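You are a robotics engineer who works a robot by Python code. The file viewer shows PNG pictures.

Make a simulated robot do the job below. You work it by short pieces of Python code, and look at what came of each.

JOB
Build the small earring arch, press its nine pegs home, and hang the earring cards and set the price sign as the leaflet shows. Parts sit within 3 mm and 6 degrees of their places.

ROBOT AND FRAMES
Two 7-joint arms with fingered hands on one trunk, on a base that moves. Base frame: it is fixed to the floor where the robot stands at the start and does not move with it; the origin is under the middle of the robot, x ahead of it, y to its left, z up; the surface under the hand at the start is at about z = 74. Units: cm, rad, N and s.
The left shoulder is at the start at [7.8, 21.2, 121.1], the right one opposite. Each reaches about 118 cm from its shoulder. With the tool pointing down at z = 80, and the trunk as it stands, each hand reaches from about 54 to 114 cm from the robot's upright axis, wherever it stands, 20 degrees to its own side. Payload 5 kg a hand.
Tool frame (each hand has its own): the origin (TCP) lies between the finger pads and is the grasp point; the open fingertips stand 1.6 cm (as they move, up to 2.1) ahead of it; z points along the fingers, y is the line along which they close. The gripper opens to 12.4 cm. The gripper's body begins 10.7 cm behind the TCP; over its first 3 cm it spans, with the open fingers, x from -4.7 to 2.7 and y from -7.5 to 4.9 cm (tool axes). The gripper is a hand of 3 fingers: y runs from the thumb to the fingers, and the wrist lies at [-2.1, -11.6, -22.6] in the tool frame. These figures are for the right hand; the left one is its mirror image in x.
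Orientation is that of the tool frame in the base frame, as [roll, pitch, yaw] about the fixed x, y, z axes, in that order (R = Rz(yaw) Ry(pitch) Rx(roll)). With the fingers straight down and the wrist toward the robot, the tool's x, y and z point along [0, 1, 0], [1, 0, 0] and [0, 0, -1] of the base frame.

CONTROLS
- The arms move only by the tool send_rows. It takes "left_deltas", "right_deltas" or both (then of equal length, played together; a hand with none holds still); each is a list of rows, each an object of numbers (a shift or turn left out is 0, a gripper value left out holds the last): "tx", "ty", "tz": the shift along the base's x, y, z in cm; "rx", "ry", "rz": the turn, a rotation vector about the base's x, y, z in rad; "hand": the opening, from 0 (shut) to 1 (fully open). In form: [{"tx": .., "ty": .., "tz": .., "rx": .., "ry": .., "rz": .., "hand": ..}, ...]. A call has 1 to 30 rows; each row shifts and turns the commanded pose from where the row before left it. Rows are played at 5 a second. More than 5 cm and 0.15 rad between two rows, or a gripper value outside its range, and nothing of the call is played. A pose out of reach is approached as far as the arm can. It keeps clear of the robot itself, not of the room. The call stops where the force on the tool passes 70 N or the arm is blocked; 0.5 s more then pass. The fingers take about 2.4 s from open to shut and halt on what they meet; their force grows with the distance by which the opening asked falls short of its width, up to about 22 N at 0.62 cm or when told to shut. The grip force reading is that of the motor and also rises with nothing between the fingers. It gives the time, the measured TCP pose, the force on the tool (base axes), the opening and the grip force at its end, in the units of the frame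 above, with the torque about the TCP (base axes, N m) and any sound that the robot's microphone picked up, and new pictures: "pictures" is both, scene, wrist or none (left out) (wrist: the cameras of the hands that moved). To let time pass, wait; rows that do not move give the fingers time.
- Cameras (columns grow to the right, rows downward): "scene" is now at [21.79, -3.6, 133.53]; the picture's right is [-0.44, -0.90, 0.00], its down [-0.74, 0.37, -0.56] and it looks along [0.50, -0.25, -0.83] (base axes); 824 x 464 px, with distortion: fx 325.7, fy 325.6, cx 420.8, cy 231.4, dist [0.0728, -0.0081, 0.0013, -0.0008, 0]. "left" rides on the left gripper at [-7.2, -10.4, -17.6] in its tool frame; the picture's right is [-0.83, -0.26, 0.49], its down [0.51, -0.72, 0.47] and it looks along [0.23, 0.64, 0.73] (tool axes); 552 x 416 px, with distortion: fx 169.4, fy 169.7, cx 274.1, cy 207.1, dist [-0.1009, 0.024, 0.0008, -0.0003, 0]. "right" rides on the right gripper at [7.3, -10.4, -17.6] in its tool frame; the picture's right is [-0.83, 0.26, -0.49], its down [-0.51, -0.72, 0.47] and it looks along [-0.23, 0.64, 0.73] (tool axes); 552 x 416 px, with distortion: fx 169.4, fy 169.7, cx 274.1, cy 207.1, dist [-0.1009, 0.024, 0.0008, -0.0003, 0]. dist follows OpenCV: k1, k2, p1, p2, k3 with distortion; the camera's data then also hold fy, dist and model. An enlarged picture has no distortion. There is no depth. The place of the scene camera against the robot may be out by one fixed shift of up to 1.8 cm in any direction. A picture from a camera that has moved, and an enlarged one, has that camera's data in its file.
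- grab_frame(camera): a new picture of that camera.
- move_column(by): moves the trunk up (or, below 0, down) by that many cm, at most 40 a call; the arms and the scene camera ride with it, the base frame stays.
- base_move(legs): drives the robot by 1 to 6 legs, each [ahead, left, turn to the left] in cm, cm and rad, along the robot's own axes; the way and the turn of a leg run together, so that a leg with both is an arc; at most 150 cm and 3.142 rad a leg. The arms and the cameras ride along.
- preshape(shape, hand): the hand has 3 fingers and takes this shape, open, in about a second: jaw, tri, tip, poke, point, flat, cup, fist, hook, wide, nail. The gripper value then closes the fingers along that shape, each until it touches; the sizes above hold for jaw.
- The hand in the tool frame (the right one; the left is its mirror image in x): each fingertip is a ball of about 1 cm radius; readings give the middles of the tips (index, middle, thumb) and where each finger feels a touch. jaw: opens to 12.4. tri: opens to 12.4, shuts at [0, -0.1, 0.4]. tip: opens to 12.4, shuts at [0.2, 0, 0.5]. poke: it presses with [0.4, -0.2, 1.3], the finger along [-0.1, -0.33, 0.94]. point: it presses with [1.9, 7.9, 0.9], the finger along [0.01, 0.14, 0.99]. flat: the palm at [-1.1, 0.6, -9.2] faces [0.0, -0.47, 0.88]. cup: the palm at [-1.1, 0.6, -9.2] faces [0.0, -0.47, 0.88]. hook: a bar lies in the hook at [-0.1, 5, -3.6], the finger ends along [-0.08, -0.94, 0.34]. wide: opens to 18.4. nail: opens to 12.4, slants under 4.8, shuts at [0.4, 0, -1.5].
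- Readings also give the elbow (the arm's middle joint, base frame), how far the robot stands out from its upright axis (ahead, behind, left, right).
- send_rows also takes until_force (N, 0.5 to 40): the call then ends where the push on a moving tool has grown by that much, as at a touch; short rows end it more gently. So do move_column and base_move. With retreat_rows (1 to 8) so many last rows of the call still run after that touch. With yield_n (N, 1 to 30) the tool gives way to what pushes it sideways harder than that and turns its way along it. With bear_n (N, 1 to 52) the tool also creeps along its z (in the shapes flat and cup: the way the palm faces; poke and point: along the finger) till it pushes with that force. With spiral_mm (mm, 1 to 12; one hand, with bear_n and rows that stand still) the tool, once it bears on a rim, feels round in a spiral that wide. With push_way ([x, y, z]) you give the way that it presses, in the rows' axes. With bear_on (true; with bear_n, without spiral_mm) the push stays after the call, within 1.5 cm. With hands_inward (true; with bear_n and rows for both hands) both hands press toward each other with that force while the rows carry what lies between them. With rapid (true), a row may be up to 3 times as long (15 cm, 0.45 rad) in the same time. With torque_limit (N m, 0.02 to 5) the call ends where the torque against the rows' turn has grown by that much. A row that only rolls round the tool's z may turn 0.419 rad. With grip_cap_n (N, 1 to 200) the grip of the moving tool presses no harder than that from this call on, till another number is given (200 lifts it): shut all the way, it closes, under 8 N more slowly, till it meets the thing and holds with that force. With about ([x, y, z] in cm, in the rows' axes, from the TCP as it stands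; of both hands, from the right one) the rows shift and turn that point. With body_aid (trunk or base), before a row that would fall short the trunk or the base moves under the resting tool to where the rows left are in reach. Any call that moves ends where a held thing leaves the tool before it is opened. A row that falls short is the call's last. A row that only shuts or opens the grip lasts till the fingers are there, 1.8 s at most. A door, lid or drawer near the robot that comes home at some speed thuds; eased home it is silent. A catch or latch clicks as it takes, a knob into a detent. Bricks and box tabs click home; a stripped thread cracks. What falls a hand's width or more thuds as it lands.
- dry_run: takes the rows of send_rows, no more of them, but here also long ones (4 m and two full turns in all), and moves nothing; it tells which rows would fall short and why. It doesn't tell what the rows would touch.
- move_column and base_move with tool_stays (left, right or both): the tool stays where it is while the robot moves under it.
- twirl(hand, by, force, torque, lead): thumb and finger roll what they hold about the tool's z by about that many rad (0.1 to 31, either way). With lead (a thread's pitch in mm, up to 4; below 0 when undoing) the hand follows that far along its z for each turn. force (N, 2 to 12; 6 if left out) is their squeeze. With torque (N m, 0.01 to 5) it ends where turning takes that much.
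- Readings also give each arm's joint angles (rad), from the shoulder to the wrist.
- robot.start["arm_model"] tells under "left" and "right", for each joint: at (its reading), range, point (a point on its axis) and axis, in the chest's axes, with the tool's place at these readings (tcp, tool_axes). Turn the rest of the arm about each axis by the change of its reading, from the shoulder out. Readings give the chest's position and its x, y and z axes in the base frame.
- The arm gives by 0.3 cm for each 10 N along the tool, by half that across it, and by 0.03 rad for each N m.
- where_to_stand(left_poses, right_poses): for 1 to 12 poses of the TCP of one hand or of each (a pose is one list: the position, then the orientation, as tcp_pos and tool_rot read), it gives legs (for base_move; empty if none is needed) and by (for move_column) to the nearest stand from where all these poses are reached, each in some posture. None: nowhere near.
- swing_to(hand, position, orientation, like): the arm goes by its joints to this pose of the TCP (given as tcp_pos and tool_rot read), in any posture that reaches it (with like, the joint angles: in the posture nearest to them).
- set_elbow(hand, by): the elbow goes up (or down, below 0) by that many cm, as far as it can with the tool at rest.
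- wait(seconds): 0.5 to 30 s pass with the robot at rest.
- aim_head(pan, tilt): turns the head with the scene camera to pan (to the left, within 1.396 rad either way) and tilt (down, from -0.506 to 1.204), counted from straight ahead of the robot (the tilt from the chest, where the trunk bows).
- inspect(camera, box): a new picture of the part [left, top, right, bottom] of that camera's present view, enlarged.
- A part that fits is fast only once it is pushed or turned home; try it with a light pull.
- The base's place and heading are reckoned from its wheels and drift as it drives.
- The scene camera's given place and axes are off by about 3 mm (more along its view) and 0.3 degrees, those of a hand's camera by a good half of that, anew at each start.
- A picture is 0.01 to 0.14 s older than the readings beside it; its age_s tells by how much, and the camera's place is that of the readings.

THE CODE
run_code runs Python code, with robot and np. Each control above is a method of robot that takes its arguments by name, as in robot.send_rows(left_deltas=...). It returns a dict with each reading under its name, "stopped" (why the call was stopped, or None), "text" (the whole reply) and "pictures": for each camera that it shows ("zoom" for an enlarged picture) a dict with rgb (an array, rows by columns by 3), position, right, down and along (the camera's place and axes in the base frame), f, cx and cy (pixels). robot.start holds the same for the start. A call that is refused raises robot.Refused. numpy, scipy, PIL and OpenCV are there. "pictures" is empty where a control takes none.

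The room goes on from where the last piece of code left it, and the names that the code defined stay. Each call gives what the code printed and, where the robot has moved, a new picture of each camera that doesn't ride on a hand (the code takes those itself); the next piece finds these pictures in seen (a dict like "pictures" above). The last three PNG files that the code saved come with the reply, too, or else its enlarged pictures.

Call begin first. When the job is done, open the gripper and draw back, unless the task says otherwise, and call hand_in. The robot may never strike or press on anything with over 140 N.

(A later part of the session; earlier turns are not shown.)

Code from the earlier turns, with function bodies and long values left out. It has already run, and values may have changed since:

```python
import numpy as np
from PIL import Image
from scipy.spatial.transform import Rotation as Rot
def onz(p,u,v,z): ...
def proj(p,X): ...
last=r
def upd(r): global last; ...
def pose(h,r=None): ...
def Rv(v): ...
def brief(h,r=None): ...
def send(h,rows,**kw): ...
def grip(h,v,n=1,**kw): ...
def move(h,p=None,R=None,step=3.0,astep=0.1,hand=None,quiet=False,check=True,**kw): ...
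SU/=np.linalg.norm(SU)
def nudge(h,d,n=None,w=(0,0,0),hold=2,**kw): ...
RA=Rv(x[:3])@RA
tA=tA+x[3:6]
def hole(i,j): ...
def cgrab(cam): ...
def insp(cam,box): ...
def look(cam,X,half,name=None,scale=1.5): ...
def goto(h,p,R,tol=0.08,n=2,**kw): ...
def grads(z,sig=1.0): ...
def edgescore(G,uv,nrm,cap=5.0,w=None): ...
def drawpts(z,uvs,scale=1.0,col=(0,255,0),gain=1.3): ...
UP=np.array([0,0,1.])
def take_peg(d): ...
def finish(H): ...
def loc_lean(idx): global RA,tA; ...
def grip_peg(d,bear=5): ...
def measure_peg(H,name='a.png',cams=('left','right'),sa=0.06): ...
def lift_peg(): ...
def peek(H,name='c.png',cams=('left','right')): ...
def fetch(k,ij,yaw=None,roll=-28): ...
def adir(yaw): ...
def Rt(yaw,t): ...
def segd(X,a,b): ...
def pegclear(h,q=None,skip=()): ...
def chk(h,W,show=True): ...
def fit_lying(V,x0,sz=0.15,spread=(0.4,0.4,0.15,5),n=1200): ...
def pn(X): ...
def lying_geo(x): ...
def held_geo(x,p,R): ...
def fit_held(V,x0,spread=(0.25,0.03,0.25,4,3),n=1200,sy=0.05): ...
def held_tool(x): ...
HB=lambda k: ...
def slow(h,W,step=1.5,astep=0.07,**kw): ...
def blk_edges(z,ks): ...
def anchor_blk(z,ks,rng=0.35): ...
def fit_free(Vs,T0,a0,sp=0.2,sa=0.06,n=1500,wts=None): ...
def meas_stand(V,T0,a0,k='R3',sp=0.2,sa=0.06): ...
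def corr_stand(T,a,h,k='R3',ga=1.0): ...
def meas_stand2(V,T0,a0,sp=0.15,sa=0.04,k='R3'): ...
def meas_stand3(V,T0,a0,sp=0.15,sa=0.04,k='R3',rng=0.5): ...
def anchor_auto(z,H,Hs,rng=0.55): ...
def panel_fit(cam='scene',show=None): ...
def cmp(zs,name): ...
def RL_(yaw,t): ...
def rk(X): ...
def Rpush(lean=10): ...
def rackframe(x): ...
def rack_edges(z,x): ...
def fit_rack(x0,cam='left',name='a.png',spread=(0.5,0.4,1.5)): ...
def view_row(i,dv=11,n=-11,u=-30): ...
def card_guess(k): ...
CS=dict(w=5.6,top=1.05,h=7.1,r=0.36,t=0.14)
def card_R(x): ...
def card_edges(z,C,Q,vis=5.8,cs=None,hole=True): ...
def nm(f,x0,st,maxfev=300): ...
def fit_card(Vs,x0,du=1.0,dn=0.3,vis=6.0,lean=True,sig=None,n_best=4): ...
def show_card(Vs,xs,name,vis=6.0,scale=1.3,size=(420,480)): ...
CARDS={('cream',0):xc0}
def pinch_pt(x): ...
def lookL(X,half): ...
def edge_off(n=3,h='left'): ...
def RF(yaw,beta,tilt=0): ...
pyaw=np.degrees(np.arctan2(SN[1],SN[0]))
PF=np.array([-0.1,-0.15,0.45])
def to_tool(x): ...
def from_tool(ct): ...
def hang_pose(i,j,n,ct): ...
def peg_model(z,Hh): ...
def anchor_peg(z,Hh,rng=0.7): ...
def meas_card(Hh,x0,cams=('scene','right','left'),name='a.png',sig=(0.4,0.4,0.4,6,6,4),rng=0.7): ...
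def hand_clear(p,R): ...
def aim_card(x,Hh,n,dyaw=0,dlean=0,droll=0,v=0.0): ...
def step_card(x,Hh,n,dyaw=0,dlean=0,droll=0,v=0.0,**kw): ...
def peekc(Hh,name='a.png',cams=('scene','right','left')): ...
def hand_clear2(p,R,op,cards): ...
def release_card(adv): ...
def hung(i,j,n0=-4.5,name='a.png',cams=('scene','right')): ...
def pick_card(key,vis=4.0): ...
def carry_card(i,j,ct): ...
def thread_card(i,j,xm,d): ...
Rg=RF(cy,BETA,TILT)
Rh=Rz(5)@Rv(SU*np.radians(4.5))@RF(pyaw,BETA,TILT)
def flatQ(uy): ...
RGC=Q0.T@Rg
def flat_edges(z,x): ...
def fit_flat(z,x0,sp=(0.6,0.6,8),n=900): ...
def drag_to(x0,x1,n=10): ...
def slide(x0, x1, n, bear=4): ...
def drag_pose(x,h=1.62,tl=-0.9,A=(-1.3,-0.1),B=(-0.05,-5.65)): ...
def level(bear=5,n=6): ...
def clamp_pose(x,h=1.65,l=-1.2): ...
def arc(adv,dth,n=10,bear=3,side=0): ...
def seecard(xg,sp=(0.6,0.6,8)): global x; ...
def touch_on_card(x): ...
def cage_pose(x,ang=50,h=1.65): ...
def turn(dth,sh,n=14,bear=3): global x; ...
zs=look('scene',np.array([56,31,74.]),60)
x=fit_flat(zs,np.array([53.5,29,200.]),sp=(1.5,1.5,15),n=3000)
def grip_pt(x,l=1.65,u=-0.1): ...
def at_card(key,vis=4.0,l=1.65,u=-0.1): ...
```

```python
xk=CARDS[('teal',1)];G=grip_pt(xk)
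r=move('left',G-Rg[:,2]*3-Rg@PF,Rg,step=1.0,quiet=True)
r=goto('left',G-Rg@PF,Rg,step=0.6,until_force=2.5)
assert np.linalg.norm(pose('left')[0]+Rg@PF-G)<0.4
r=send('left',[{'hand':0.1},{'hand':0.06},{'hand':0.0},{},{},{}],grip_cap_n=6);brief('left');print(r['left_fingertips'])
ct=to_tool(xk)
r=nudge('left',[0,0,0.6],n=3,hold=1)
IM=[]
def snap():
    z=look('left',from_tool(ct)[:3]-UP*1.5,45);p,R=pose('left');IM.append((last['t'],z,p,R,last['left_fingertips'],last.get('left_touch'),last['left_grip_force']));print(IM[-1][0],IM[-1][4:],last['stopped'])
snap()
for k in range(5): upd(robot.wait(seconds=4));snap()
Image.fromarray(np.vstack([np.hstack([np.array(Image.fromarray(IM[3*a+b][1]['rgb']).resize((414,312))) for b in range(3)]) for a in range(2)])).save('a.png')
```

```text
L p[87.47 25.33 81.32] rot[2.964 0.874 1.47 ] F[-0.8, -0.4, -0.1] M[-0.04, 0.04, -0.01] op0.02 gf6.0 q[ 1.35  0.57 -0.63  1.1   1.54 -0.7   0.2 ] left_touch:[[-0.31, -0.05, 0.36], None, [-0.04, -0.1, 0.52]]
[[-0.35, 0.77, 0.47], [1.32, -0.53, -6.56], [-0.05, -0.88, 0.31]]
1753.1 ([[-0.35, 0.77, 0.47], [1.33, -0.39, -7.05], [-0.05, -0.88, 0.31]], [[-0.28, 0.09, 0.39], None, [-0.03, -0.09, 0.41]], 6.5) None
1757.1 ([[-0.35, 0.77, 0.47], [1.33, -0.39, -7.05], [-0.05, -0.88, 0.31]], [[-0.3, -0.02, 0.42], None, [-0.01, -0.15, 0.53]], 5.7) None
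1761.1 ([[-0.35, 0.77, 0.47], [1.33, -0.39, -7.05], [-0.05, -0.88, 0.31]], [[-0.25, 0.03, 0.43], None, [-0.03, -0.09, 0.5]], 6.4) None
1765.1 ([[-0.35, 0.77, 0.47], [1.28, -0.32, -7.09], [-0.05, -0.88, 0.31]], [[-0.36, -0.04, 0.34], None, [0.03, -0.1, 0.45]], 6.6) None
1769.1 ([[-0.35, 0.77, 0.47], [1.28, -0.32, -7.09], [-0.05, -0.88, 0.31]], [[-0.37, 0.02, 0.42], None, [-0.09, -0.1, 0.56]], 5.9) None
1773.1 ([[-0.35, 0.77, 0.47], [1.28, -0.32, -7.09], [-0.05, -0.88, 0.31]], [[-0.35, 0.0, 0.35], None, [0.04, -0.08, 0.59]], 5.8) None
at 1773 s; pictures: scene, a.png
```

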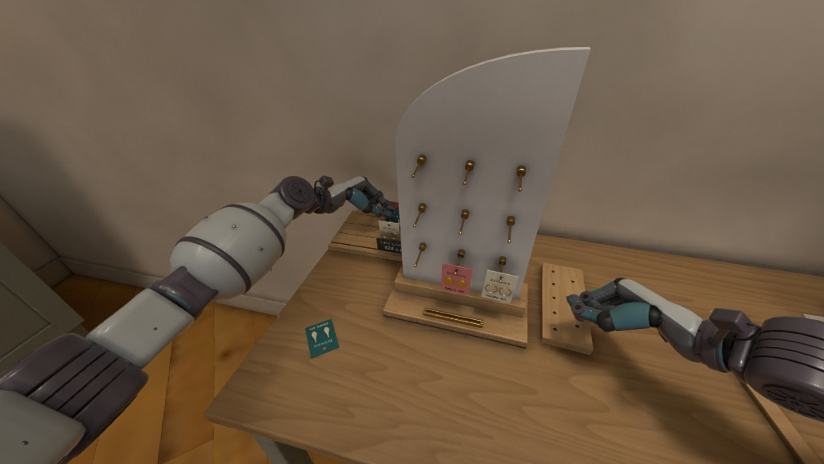

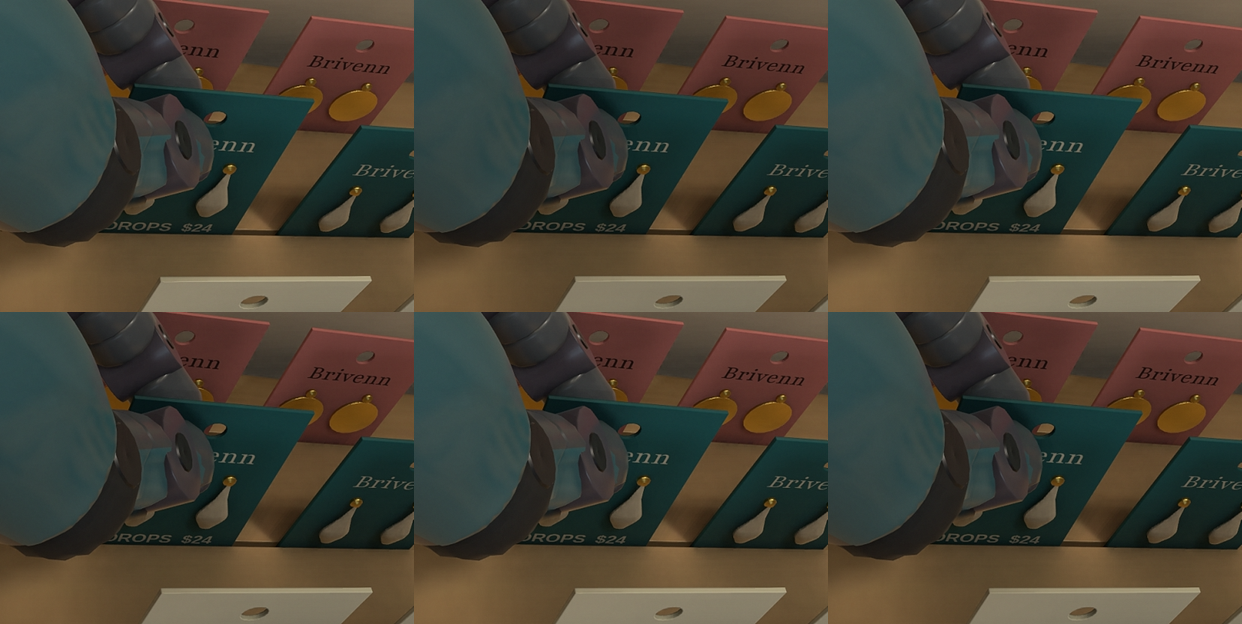

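```python
IM=[]
def inhand(tag=''):
    global ct
    xg=from_tool(ct);z=look('left',xg[:3]-UP*2.0,50);p,R=pose('left');G=[grads(z,1.0),grads(z,2.5)];sig=np.array([0.3,0.3,0.3,5,5,6])
    # the pinch plane constrains the depth
    def f(x,k=0):
        Q=card_R(x);dn=Q[:,2]@(p+R@np.array([-0.2,-0.05,0.42])-x[:3])
        return -edgescore(G[k],*card_edges(z,x[:3],Q,CS['h']),cap=4.0 if k==0 else 2.0)+0.004*(((x-xg)/sig)**2).sum()+0.01*(dn/0.08)**2
    y=nm(lambda x:f(x,1),xg,[.1,.1,.1,2,2,2],300).x;b=min([nm(f,y,[.05,.05,.05,1,1,1],400),nm(f,xg,[.05,.05,.05,1,1,1],400)],key=lambda s:s.fun);x=b.x
    Q=card_R(x);g=Q.T@(p+R@np.array([-0.2,-0.05,0.42])-x[:3]);rel=Rot.from_matrix(RGC@R.T@Q).as_rotvec()
    print(tag,last['t'],'pinch on card',g.round(2),'rel rot',np.degrees(rel).round(1),'score',round(-b.fun,2),last['left_fingertips'][0],last['left_fingertips'][2],'touch' if last.get('left_touch') else 'NO TOUCH',last['stopped'] or '')
    IM.append(np.array(Image.fromarray(drawpts(z,[card_edges(z,x[:3],Q,CS['h'])[0][::2]],1.0)).resize((330,249))))
    if -b.fun>0.3: ct=to_tool(x)
    return g,-b.fun
def sheet(name='a.png',w=4):
    L=IM+[IM[0]*0]*((-len(IM))%w);Image.fromarray(np.vstack([np.hstack(L[i:i+w]) for i in range(0,len(L),w)])).save(name)
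r=nudge('left',[0,0,1.2],n=5,hold=1);inhand('out')
r=nudge('left',[0,0,4],n=4,hold=1);inhand('up4')
r=nudge('left',[0,0,3.8],n=4,hold=1);inhand('up8')
r=nudge('left',[-1,3,0.5],n=3,hold=1);inhand('left')
r=nudge('left',[-4,2,0.5],n=3,hold=1);inhand('back')
sheet()
```

```text
out 1774.6 pinch on card [ 1.58 -0.14 -0.01] rel rot [-7.9 -4.2  0.2] score 0.51 [-0.21, 0.67, 0.47] [-0.05, -0.88, 0.31] touch 
up4 1775.8 pinch on card [ 1.56 -0.14  0.02] rel rot [-8.1 -3.8  0.1] score 0.52 [-0.21, 0.67, 0.47] [-0.05, -0.88, 0.31] touch 
up8 1777.0 pinch on card [ 1.46 -0.16 -0.01] rel rot [-8.3 -3.8  0.4] score 0.53 [-0.21, 0.67, 0.47] [-0.05, -0.88, 0.31] touch 
left 1778.1 pinch on card [ 1.43  0.03 -0.  ] rel rot [-8.  -4.5 -0. ] score 0.53 [-0.21, 0.67, 0.47] [-0.05, -0.88, 0.31] touch 
back 1779.5 pinch on card [1.47 0.1  0.02] rel rot [-8.  -4.7  0.2] score 0.54 [-0.21, 0.67, 0.47] [-0.05, -0.88, 0.31] touch
at 1780 s; pictures: scene, a.png
```

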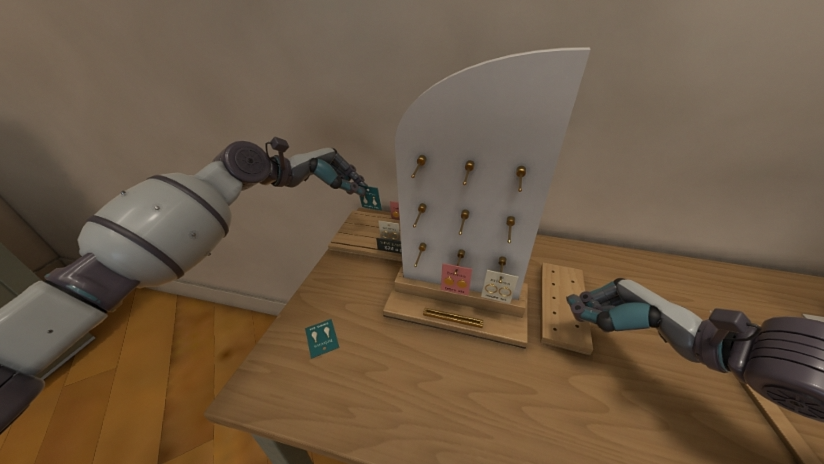

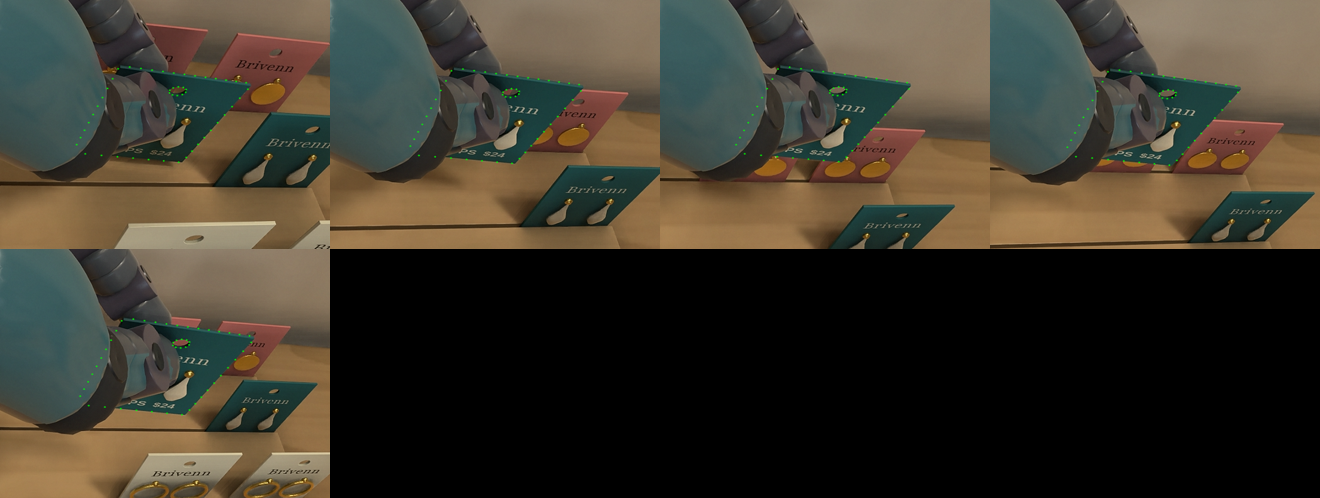

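```python
import cv2
def rect_img(ct,res=0.025):
    p,R=pose('left');z=look('left',p+R@ct[0]-R@ct[1][:,1]*2.0,50);C=p+R@ct[0];Q=R@ct[1]
    a=np.arange(3.6,-3.6,-res);b=np.arange(2.0,-7.2,-res);A,B=np.meshgrid(a,b);X=C+A.reshape(-1,1)*Q[:,0]+B.reshape(-1,1)*Q[:,1]-0.07*Q[:,2]
    uv=proj(z,X).astype(np.float32).reshape(A.shape+(2,));return cv2.remap(z['rgb'],uv[...,0],uv[...,1],cv2.INTER_LINEAR),A,B
def gnorm(im):
    g=np.log(cv2.GaussianBlur(im.astype(np.float32).mean(2),(0,0),1.5)+15);return (g-cv2.GaussianBlur(g,(0,0),14)).astype(np.float32)
TR={}
def track_init(ct):
    im,A,B=rect_img(ct);TR.update(ct=ct,ref=gnorm(im),A=A,B=B,ims=[im],W=np.eye(2,3,dtype=np.float32),sh=np.zeros(2))
def track(tag=''):
    im,A,B=rect_img(TR['ct']);g=gnorm(im);TR['ims'].append(im);out=[]
    for (a0,a1,b0,b1) in [(0.4,-2.3,0.6,-2.0),(-0.6,-2.3,-2.0,-5.0)]:
        i0,i1=int((2-b0)/0.025),int((2-b1)/0.025);j0,j1=int((3.6-a0)/0.025),int((3.6-a1)/0.025);T=TR['ref'][i0:i1,j0:j1]
        S=cv2.matchTemplate(g,T,cv2.TM_CCOEFF_NORMED);_,mx,_,(j,i)=cv2.minMaxLoc(S);out.append((round(-(j-j0)*0.025,2),round(-(i-i0)*0.025,2),round(mx,2)))
    print(tag,last['t'],'card shift (left,up,corr)',out,last['left_fingertips'][0],last['left_fingertips'][2],'touch' if last.get('left_touch') else 'NO TOUCH',last['stopped'] or '');return out
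def tsheet(name='a.png',w=6):
    L=[cv2.resize(i,None,fx=0.75,fy=0.75) for i in TR['ims']];L=L+[L[0]*0]*((-len(L))%w);Image.fromarray(np.vstack([np.hstack(L[i:i+w]) for i in range(0,len(L),w)])).save(name)
track_init(ct);track('rest')
r=nudge('left',[-4,0,0],n=3,hold=1);track('x-4')
r=nudge('left',[-4,0.5,0],n=3,hold=1);track('x-4')
r=nudge('left',[0,0,-3],n=3,hold=1);track('z-3')
r=nudge('left',[0,0,3],n=3,hold=1);track('z+3')
brief('left');tsheet()
```

```text
rest 1779.5 card shift (left,up,corr) [(0.0, 0.0, 1.0), (0.0, 0.0, 1.0)] [-0.21, 0.67, 0.47] [-0.05, -0.88, 0.31] touch 
x-4 1780.5 card shift (left,up,corr) [(0.1, 0.1, 0.98), (0.1, 0.1, 0.99)] [-0.21, 0.67, 0.47] [-0.05, -0.88, 0.31] touch 
x-4 1781.8 card shift (left,up,corr) [(0.05, 0.28, 0.94), (0.05, 0.33, 0.99)] [-0.21, 0.67, 0.47] [-0.05, -0.88, 0.31] touch 
z-3 1782.7 card shift (left,up,corr) [(0.0, 0.4, 0.95), (0.0, 0.45, 0.98)] [-0.21, 0.67, 0.47] [-0.05, -0.88, 0.31] touch 
z+3 1783.7 card shift (left,up,corr) [(-0.12, 0.23, 0.88), (-0.1, 0.3, 0.93)] [-0.21, 0.67, 0.47] [-0.01, -0.96, 0.39] touch 
L p[74.56 31.05 92.02] rot[2.969 0.873 1.471] F[0.9, 0.2, -0.2] M[0.02, -0.03, -0.01] op0.02 gf6.3 q[ 1.2   0.92 -0.59  1.62  1.5  -0.72  0.55] left_touch:[[-0.14, -0.05, 0.48], None, [-0.22, -0.14, 0.48]]
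at 1784 s; pictures: scene, a.png
```

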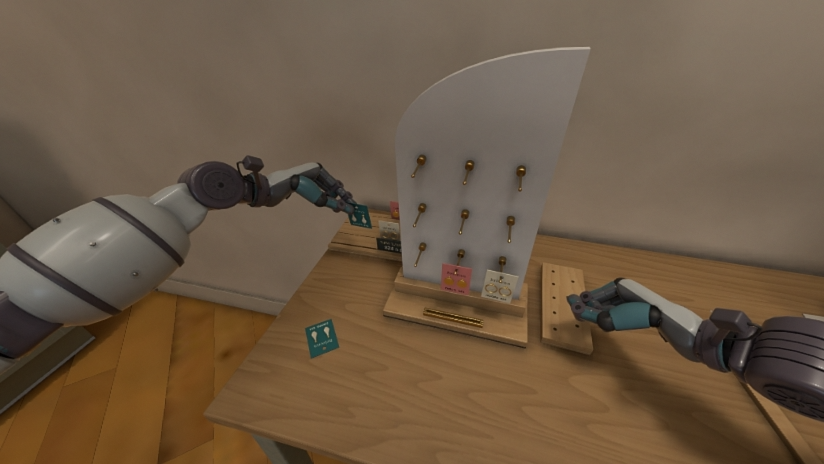

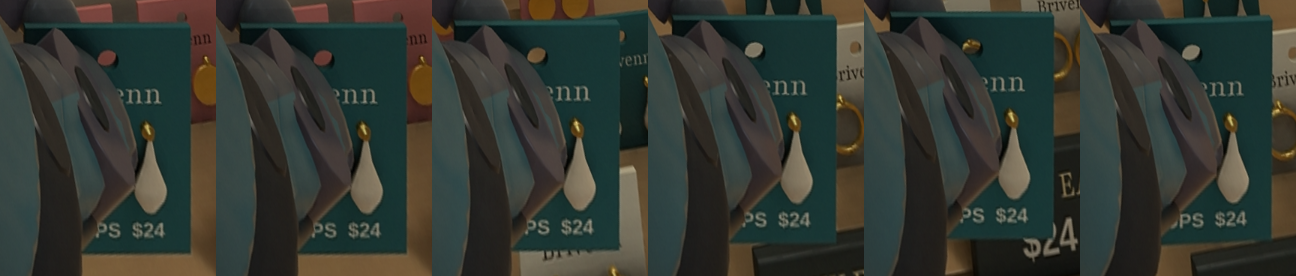

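```python
def track_init(ct):
    p,R=pose('left');u,v=proj(cgrab('left'),[p+R@ct[0]-R@ct[1][:,1]*2.0])[0];box=[round(u)-50,round(v)-38,round(u)+50,round(v)+38];z=insp('left',box);C=p+R@ct[0];Q=R@ct[1];res=0.025
    a=np.arange(3.6,-3.6,-res);b=np.arange(2.0,-7.2,-res);A,B=np.meshgrid(a,b);X=C+A.reshape(-1,1)*Q[:,0]+B.reshape(-1,1)*Q[:,1]-0.07*Q[:,2]
    uv=proj(z,X).astype(np.float32).reshape(A.shape+(2,));im=cv2.remap(z['rgb'],uv[...,0],uv[...,1],cv2.INTER_LINEAR);TR.update(ct=ct,box=box,uv=uv,ref=gnorm(im),ims=[im])
def rect_img(ct):
    z=insp('left',TR['box']);return cv2.remap(z['rgb'],TR['uv'][...,0],TR['uv'][...,1],cv2.INTER_LINEAR),None,None
track_init(ct);track('rest')
W=[(np.array([70,31,92.]),Rg),(np.array([65,30,92.]),Rg),(np.array([60,29,92.]),Rh),(np.array([55,28,92.]),Rh)]
for w in W:
    r=move('left',*w,step=1.5,quiet=True,check=False);o=track(str(w[0]))
    if not last.get('left_touch'): break
tsheet()
```

```text
rest 1783.7 card shift (left,up,corr) [(0.0, 0.0, 1.0), (0.0, 0.0, 1.0)] [-0.21, 0.67, 0.47] [-0.01, -0.96, 0.39] touch 
[70. 31. 92.] 1784.9 card shift (left,up,corr) [(0.0, 0.0, 0.88), (0.0, 0.03, 0.99)] [-0.21, 0.67, 0.47] [-0.01, -0.96, 0.39] touch 
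[65. 30. 92.] 1786.1 card shift (left,up,corr) [(0.0, 0.0, 0.81), (0.03, 0.03, 0.99)] [-0.21, 0.67, 0.47] [-0.01, -0.96, 0.39] touch 
[60. 29. 92.] 1787.4 card shift (left,up,corr) [(0.03, 0.03, 0.92), (0.03, 0.05, 0.98)] [-0.21, 0.67, 0.47] [-0.01, -0.96, 0.39] touch 
[55. 28. 92.] 1788.6 card shift (left,up,corr) [(0.03, 0.03, 0.95), (0.05, 0.05, 0.97)] [-0.21, 0.67, 0.47] [-0.01, -0.96, 0.39] touch
at 1789 s; pictures: scene, a.png
```

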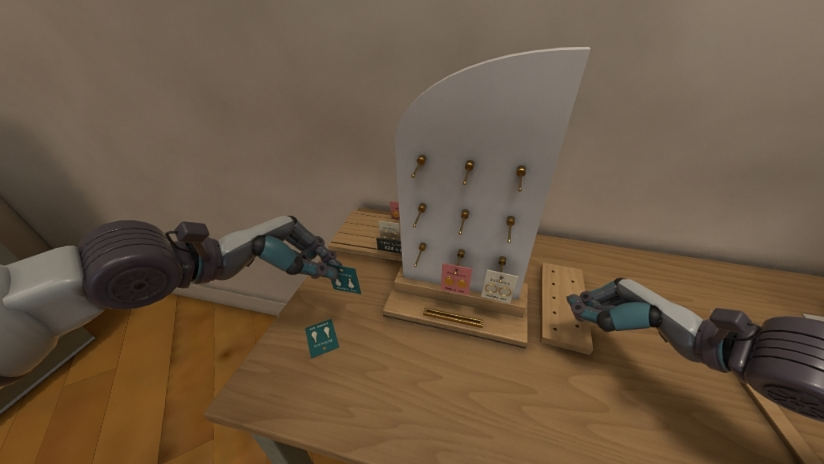

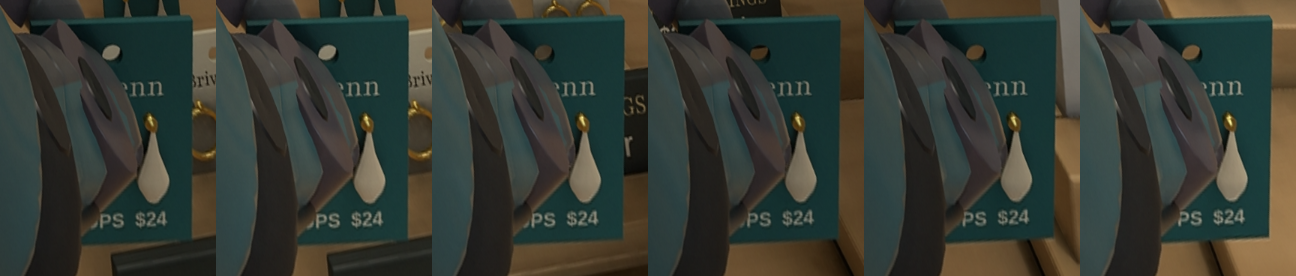

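```python
def stages(W,step=1.5,seg=6.0,aseg=0.25):
    for p1,R1 in W:
        p0,R0=pose('left');w=Rot.from_matrix(R1@R0.T).as_rotvec();n=int(np.ceil(max(np.linalg.norm(p1-p0)/seg,np.linalg.norm(w)/aseg,1e-3)))
        for s in np.linspace(0,1,n+1)[1:]:
            r=move('left',p0+(p1-p0)*s,Rv(w*s)@R0,step=step,astep=0.06,quiet=True,check=False)
            if r['stopped'] or not r.get('left_touch'): brief('left');raise RuntimeError('lost touch or stopped')
def approach_card(i,j,ct):
    stages([hang_pose(i,0,-13.5,ct)]+([hang_pose(i,j,-13.5,ct)] if j else []))
    goto('left',*hang_pose(i,j,-8.6,ct),step=1.0,until_force=2.5)
    Hh=hole(i,j);xm,d=meas_card(Hh,from_tool(ct))
    ct=step_card(xm,Hh,-7.7,float(np.clip(pyaw-xm[3],-4,4)),float(np.clip(-6.5-xm[4],-3,3)),0)
    xm,d=meas_card(Hh,from_tool(ct),sig=(0.2,0.2,0.2,2,2,2));print(hand_clear(*aim_card(xm,Hh,-4.8)))
    return xm,d
IM=[];inhand();xm,d=approach_card(0,0,ct)
```

```text
1788.6 pinch on card [ 1.4   0.26 -0.01] rel rot [-8.8 -3.3  0.3] score 0.58 [-0.21, 0.67, 0.47] [-0.01, -0.96, 0.39] touch 
scene [0.03 0.08 0.08] 0.53; right [-0.02 -0.1  -0.05] 0.5; left [0.07 0.12 0.18] 0.61; 
hole u,v,n [ 0.14  0.71 -8.64] yaw 1.0 lean -5.6 roll 1.0 score 0.57
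scene [0.03 0.08 0.08] 0.53; right [-0.02 -0.11 -0.05] 0.52; left [0.   0.1  0.12] 0.62; 
hole u,v,n [-0.09  0.03 -7.56] yaw -0.2 lean -6.5 roll 1.3 score 0.58
{'panel': (np.float64(1.93), 'idx'), 'peg': (np.float64(0.21), 'idx', 0)}
at 1796 s; pictures: scene, a.png
```

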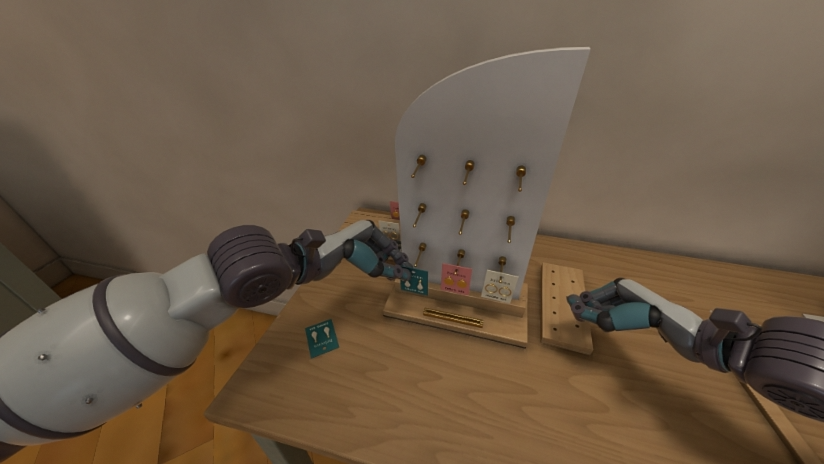

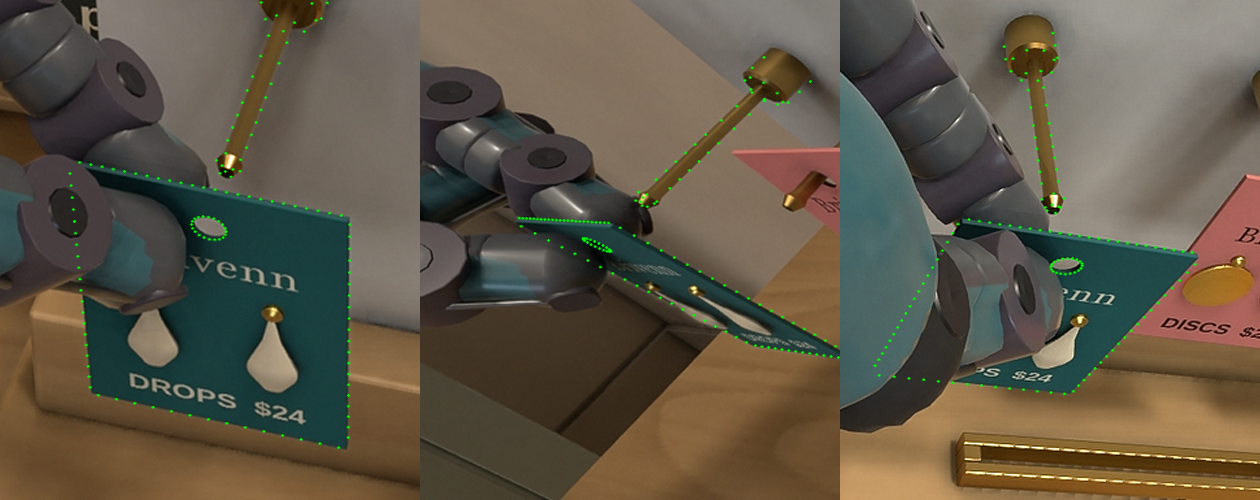

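```python
thread_card(0,0,xm,d)
```

```text
L p[59.96 15.39 90.08] rot[3.063 0.866 1.584] F[0.0, -0.3, -0.8] M[0.0, 0.01, -0.01] op0.02 gf5.7 q[ 1.01  0.89 -0.6   2.11  0.86 -0.8   1.25] left_touch:[[-0.16, -0.06, 0.5], None, [-0.21, -0.09, 0.56]]
at 1799 s; pictures: scene, a.png
```

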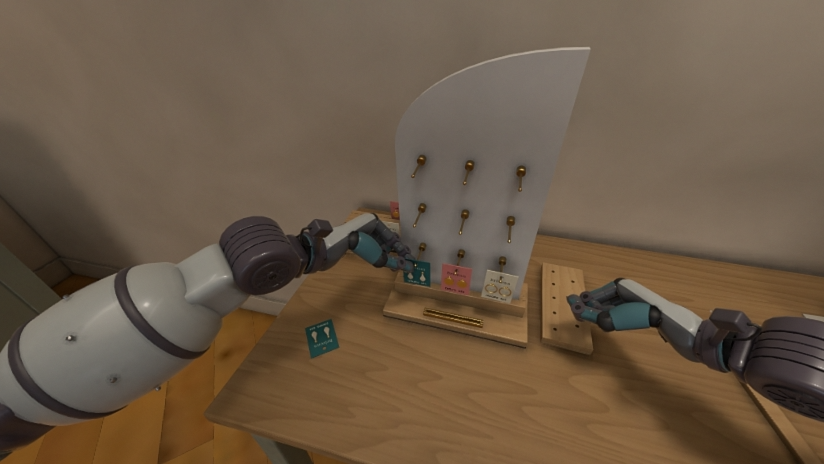

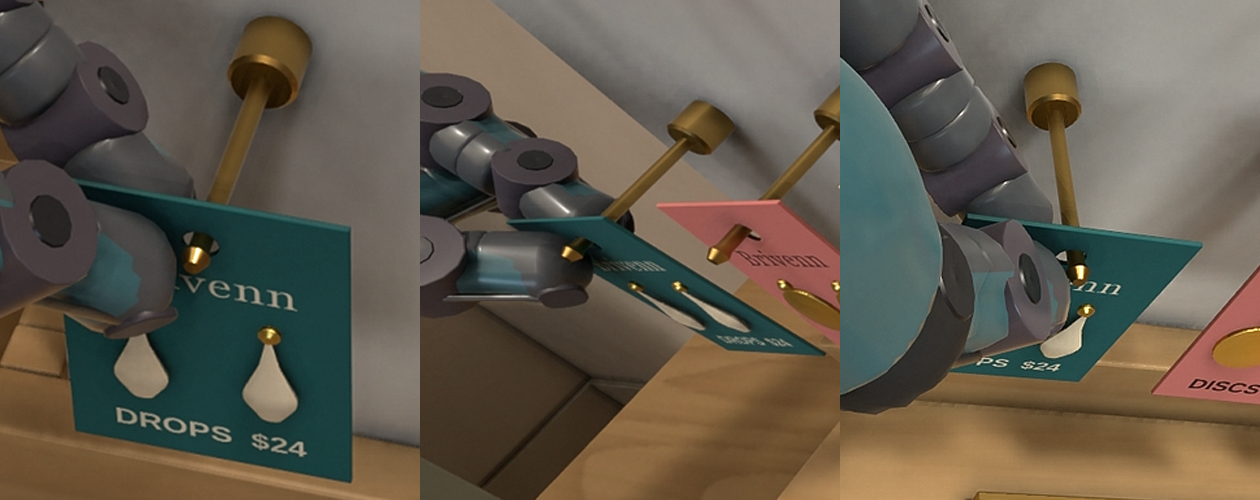

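```python
release_card(0.45); xh=hung(0,0,-4.75)
```

```text
op 0.91 None
L p[52.29 19.2  92.12] rot[3.059 0.866 1.574] F[0.0, -1.2, -0.9] M[-0.01, -0.01, 0.0] op0.91 gf0.1 q[ 0.86  1.09 -0.5   2.29  0.89 -0.73  1.34]
scene [0.01 0.12 0.13] 0.43; right [0.03 0.19 0.11] 0.36; 
hole u,v,n [ 0.01 -0.06 -4.94] yaw -2.1 lean -1.9 roll -1.1 score 0.65
at 1809 s; pictures: scene, a.png
```

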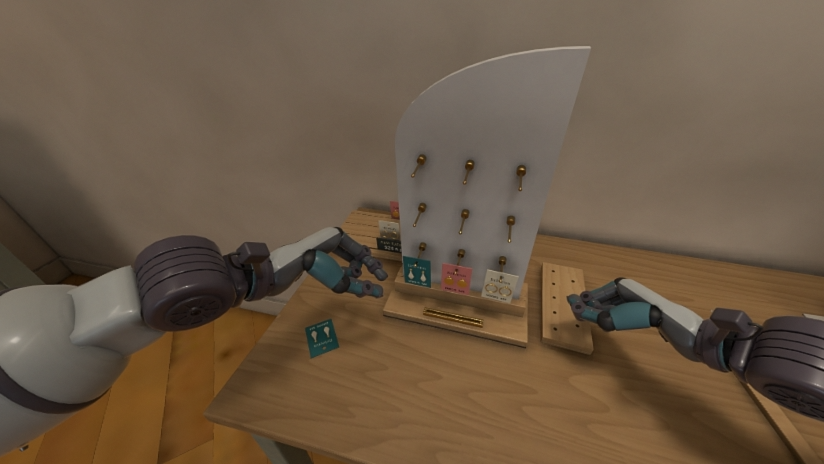

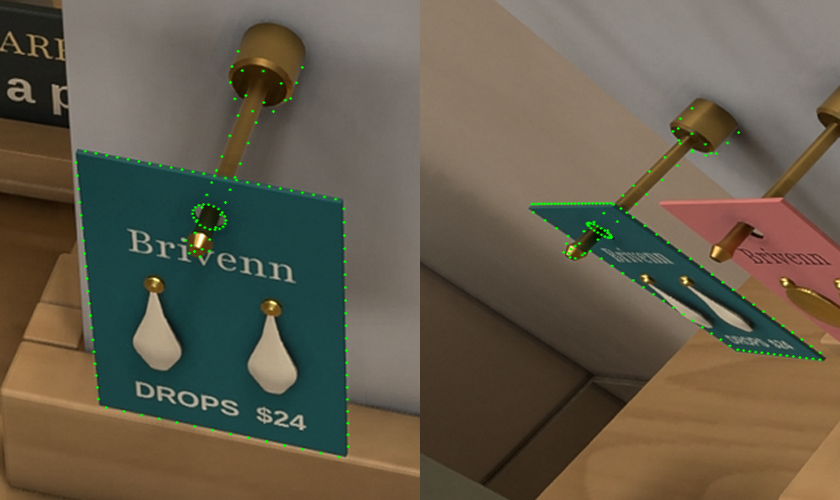

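```python
Rp=RL_(pyaw,58);NN=RA[:,2]
cs=[np.array([s*0.5,-0.15,1.66]) for s in (-1,1)];NAIL=max(cs,key=lambda c:(Rp@c)@NN);print(NAIL,Rp.round(2))
def push_pose(i,j,n,v=0.0): return hole(i,j)+RA@[0,v,n-0.07]-Rp@NAIL,Rp
W=[push_pose(0,0,-12),push_pose(0,0,-3.4),push_pose(0,1,-3.4),push_pose(0,2,-3.4),push_pose(1,2,-3.4),push_pose(2,2,-3.4),push_pose(2,0,-3.4)];chk('left',W)
for w in W[1:4]: print(hand_clear(*w))
```

```text
[ 0.5  -0.15  1.66] [[ 0.53 -0.14  0.84]
 [-0.07 -0.99 -0.12]
 [ 0.85  0.   -0.53]]
[ 1.37  1.12 -1.15  2.4   0.57 -0.6  -0.53] 0.0 {'panel': (7.2, 'pip'), 'pegs': (2.4, 'pip', 3)}
[ 1.5   1.02 -1.21  2.2   0.73 -0.55 -0.66] 0.0 {'panel': (6.6, 'pip'), 'pegs': (1.6, 'pip', 1)}
[ 1.47  0.85 -1.18  2.21  0.58 -0.71 -0.56] 0.0 {'panel': (6.6, 'pip'), 'pegs': (1.1, 'pip', 1)}
[ 1.46  0.67 -1.19  2.19  0.47 -0.85 -0.49] 0.0 {'panel': (6.6, 'pip'), 'pegs': (1.1, 'pip', 2)}
[ 1.61  0.66 -1.14  2.24  0.63 -0.97 -0.48] 0.0 {'panel': (6.7, 'pip'), 'pegs': (3.4, 'pip', 5)}
[ 1.76  0.64 -1.07  2.24  0.81 -1.07 -0.48] 0.0 {'panel': (6.7, 'pip'), 'pegs': (3.4, 'pip', 8)}
[ 1.71  0.99 -0.99  2.26  1.12 -0.84 -0.75] 0.0 {'panel': (6.6, 'pip'), 'pegs': (1.1, 'pip', 8)}
{'panel': (np.float64(3.82), 'thb'), 'peg': (np.float64(-0.36), 'thb', 0)}
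{'panel': (np.float64(3.82), 'thb'), 'peg': (np.float64(-0.36), 'thb', 1)}
{'panel': (np.float64(3.82), 'thb'), 'peg': (np.float64(-0.36), 'thb', 2)}
at 1809 s; pictures: none, as the robot has not moved
```

```python
grip('left',0.14,2);print(last['left_opening'],last['left_fingertips'])
slow('left',[push_pose(0,0,-13),push_pose(0,0,-9)],2.0,0.1);goto('left',*push_pose(0,0,-6.6),step=0.8,until_force=2);brief('left');peekc(hole(0,0))
```

```text
1.51 [[-0.21, 1.76, 0.54], [1.26, -0.47, -5.72], [0.0, -1.95, 0.34]]
L p[54.34 14.13 90.73] rot[ 3.133 -1.008 -0.129] F[0.1, 0.1, 0.0] M[0.01, 0.01, 0.0] op1.51 gf0.1 q[ 1.4   1.08 -1.16  2.33  0.63 -0.58 -0.58]
L p[56.64 13.83 90.68] rot[ 3.135 -1.01  -0.132] F[-0.3, -0.3, 0.6] M[0.0, -0.02, -0.02] op1.51 gf0.1 q[ 1.46  1.06 -1.2   2.28  0.66 -0.56 -0.59]
at 1817 s; pictures: scene, a.png
```

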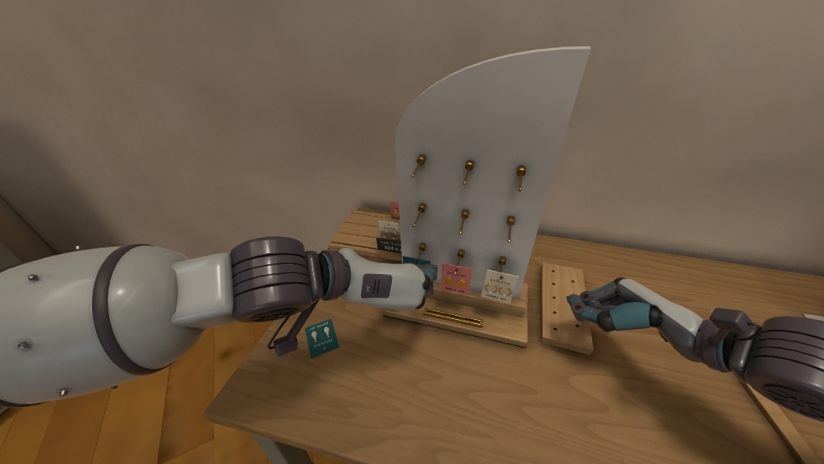

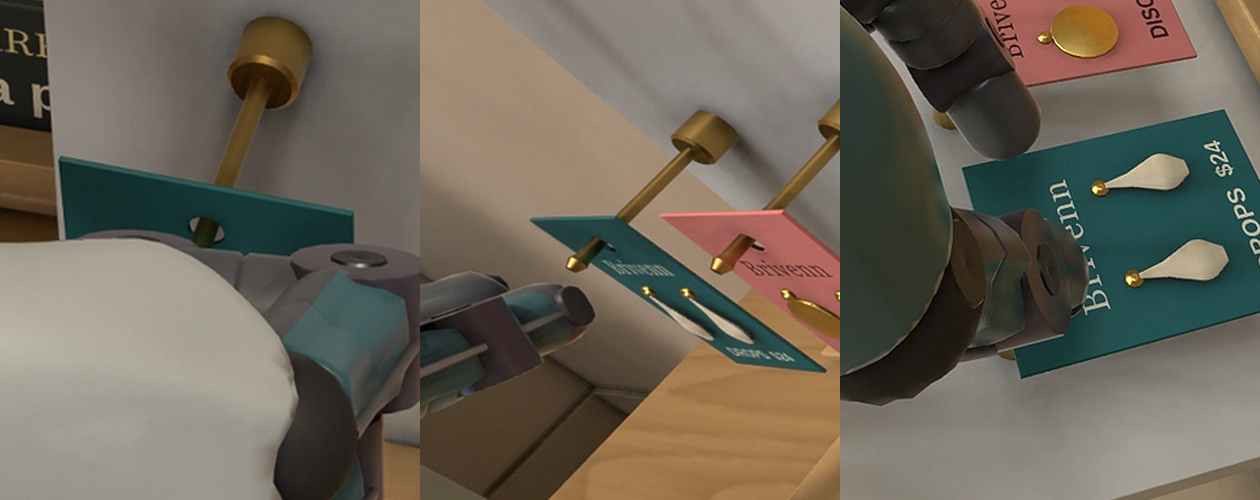

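```python
def push_card(i,j,n,back=2.0):
    p,R=push_pose(i,j,n);d=p-pose('left')[0]
    r=nudge('left',d,n=max(3,int(np.linalg.norm(d)/0.18)),hold=3,until_force=2.5);e=RA.T@(pose('left')[0]-p);print('pushed, err',e.round(2),r['left_wrist_force'],r.get('left_touch'),r['stopped'])
    r=nudge('left',-NN*back,n=5,hold=1);return e
e=push_card(0,0,-3.9,5);upd(robot.wait(seconds=2));xh=hung(0,0,-3.9,cams=('scene','right','left'))
```

```text
pushed, err [-0.07  0.12 -0.08] [-0.9, -1.4, -0.2] None None
scene [0.03 0.12 0.11] 0.47; right [0.03 0.2  0.12] 0.37; left [0.08 0.24 0.08] 0.22; 
hole u,v,n [ 0.05 -0.07 -4.05] yaw -3.2 lean -1.4 roll -1.9 score 0.42
at 1825 s; pictures: scene, a.png
```

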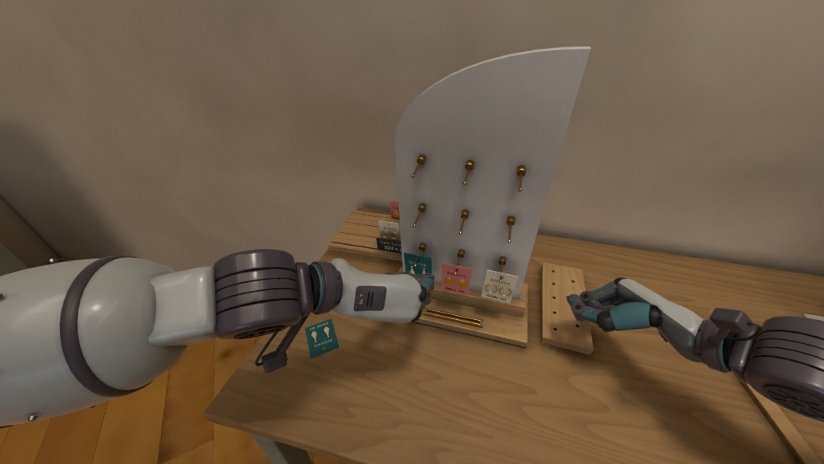

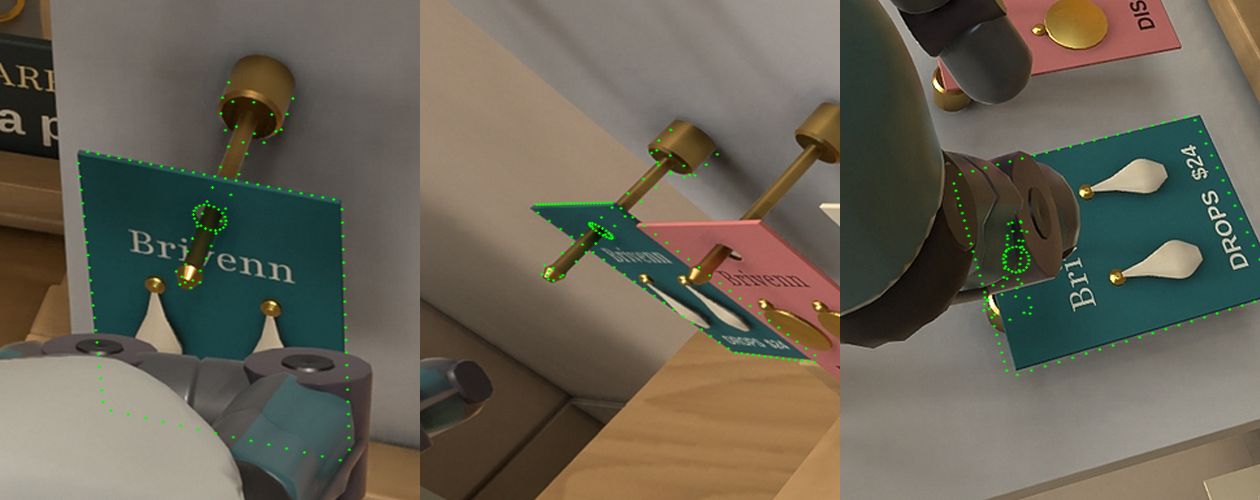

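```python
Rp=RL_(pyaw+2,58)
def settle_card(i,j,n=-3.36,n0=-6.6):
    q=RA.T@(pose('left')[0]+pose('left')[1]@NAIL-hole(i,j))
    if abs(q[0])>0.5 or abs(q[1])>0.5:
        assert q[2]<-8.3
        slow('left',[push_pose(i,j,-9)],2.0,0.1)
    goto('left',*push_pose(i,j,n0),step=0.8,until_force=2)
    return push_card(i,j,n,5.6)
for j in (0,1,2): settle_card(0,j)
slow('left',[push_pose(0,2,-12),push_pose(0,0,-14,0),(push_pose(0,0,-14,0)[0]+SU*8,Rp)],2.5,0.1)
xs=[hung(0,j,-3.4,name='abc'[j]+'.png') for j in range(3)]
```

```text
pushed, err [ 0.03 -0.12 -0.1 ] [-0.9, -0.1, -0.4] None None
L p[53.27  6.4  90.62] rot[ 3.141 -1.01  -0.096] F[-0.3, -0.4, 0.1] M[0.02, 0.01, 0.02] op1.51 gf0.1 q[ 1.38  0.88 -1.16  2.35  0.44 -0.81 -0.44]
pushed, err [-0.2   0.22  0.12] [-0.1, 0.4, -0.1] None None
L p[52.18 -1.51 90.62] rot[-3.141 -1.009 -0.107] F[0.0, -0.1, 0.7] M[-0.03, -0.03, -0.02] op1.52 gf0.1 q[ 1.39  0.68 -1.18  2.32  0.36 -0.96 -0.42]
pushed, err [ 0.18 -0.13 -0.08] [-0.4, -0.1, -0.5] None None
L p[50.59 22.74 90.51] rot[ 3.137 -1.008 -0.095] F[-0.7, -1.3, 0.7] M[0.01, 0.0, 0.02] op1.52 gf0.0 q[ 1.32  1.33 -1.14  2.4   0.63 -0.42 -0.56]
scene [0.02 0.15 0.15] 0.48; right [0.04 0.25 0.15] 0.41; 
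hole u,v,n [ 0.03 -0.06 -3.3 ] yaw -0.7 lean -1.7 roll -1.0 score 0.65
scene [-0.14  0.15  0.17] 0.36; right [-0.08  0.23  0.56] 0.44; 
hole u,v,n [ 0.03 -0.06 -2.72] yaw -0.2 lean -2.3 roll -0.7 score 0.48
scene [-0.01  0.15  0.15] 0.48; right [0.02 0.15 0.12] 0.37; 
hole u,v,n [-0.15 -0.08 -3.37] yaw -0.3 lean -1.7 roll 2.1 score 0.71
at 1853 s; pictures: scene, a.png, b.png, c.png
```

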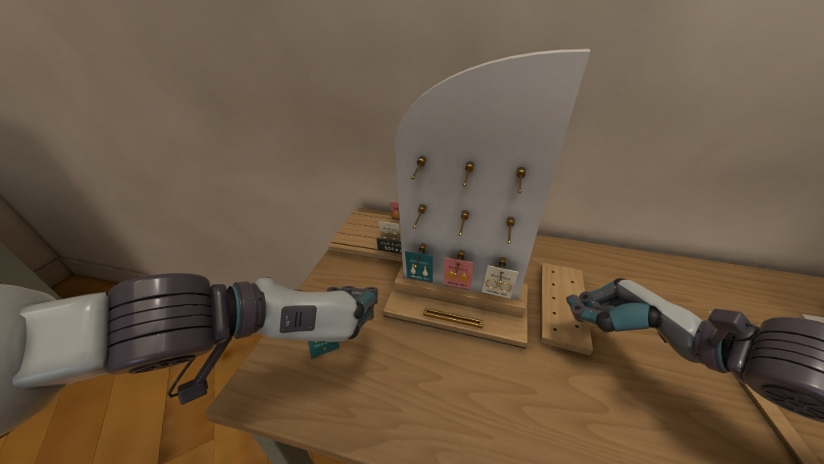

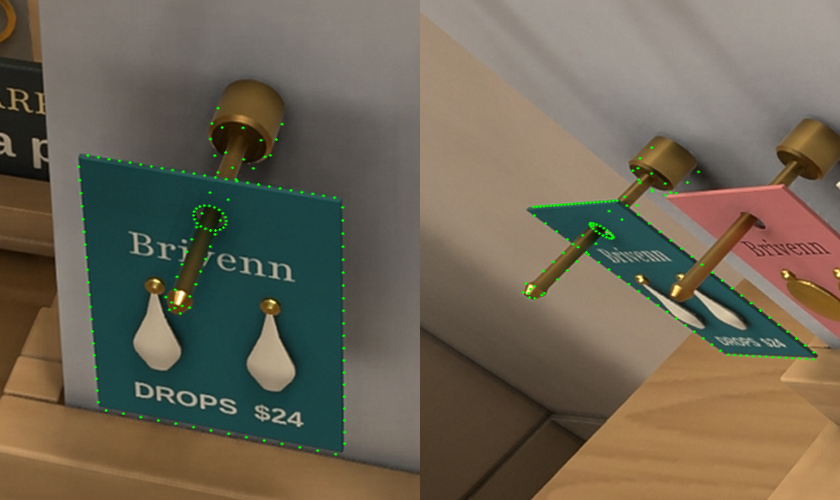

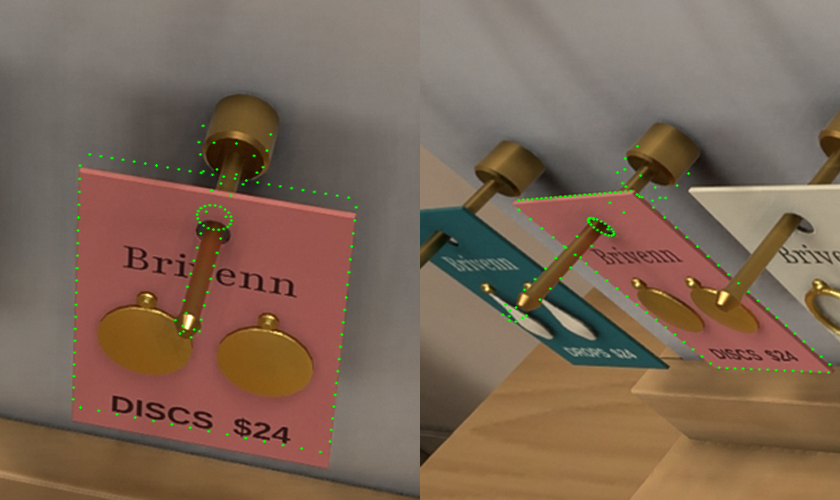

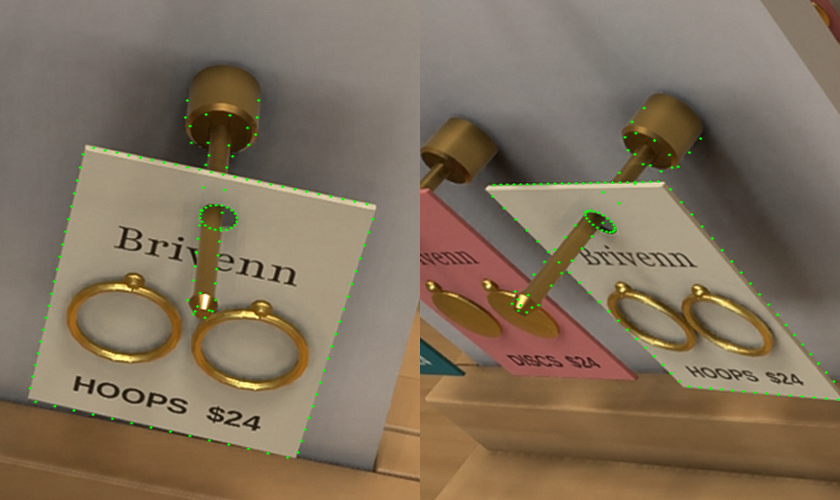

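```python
def hung(i,j,n0=-4.5,name='a.png',cams=('scene','right'),rng=0.7):
    Hh=hole(i,j);return meas_card(Hh,np.r_[Hh+RA@[0,-0.1,n0],pyaw,-1.5,0],cams=cams,name=name,sig=(0.5,0.2,0.15,8,3,3),rng=rng)
xh=hung(0,1,-3.3,rng=0.22)
```

```text
scene [-0.14  0.15  0.17] 0.36; right [0.06 0.17 0.01] 0.36; 
hole u,v,n [-0.03  0.05 -3.32] yaw -0.4 lean -1.3 roll -0.9 score 0.54
at 1853 s; pictures: a.png
```

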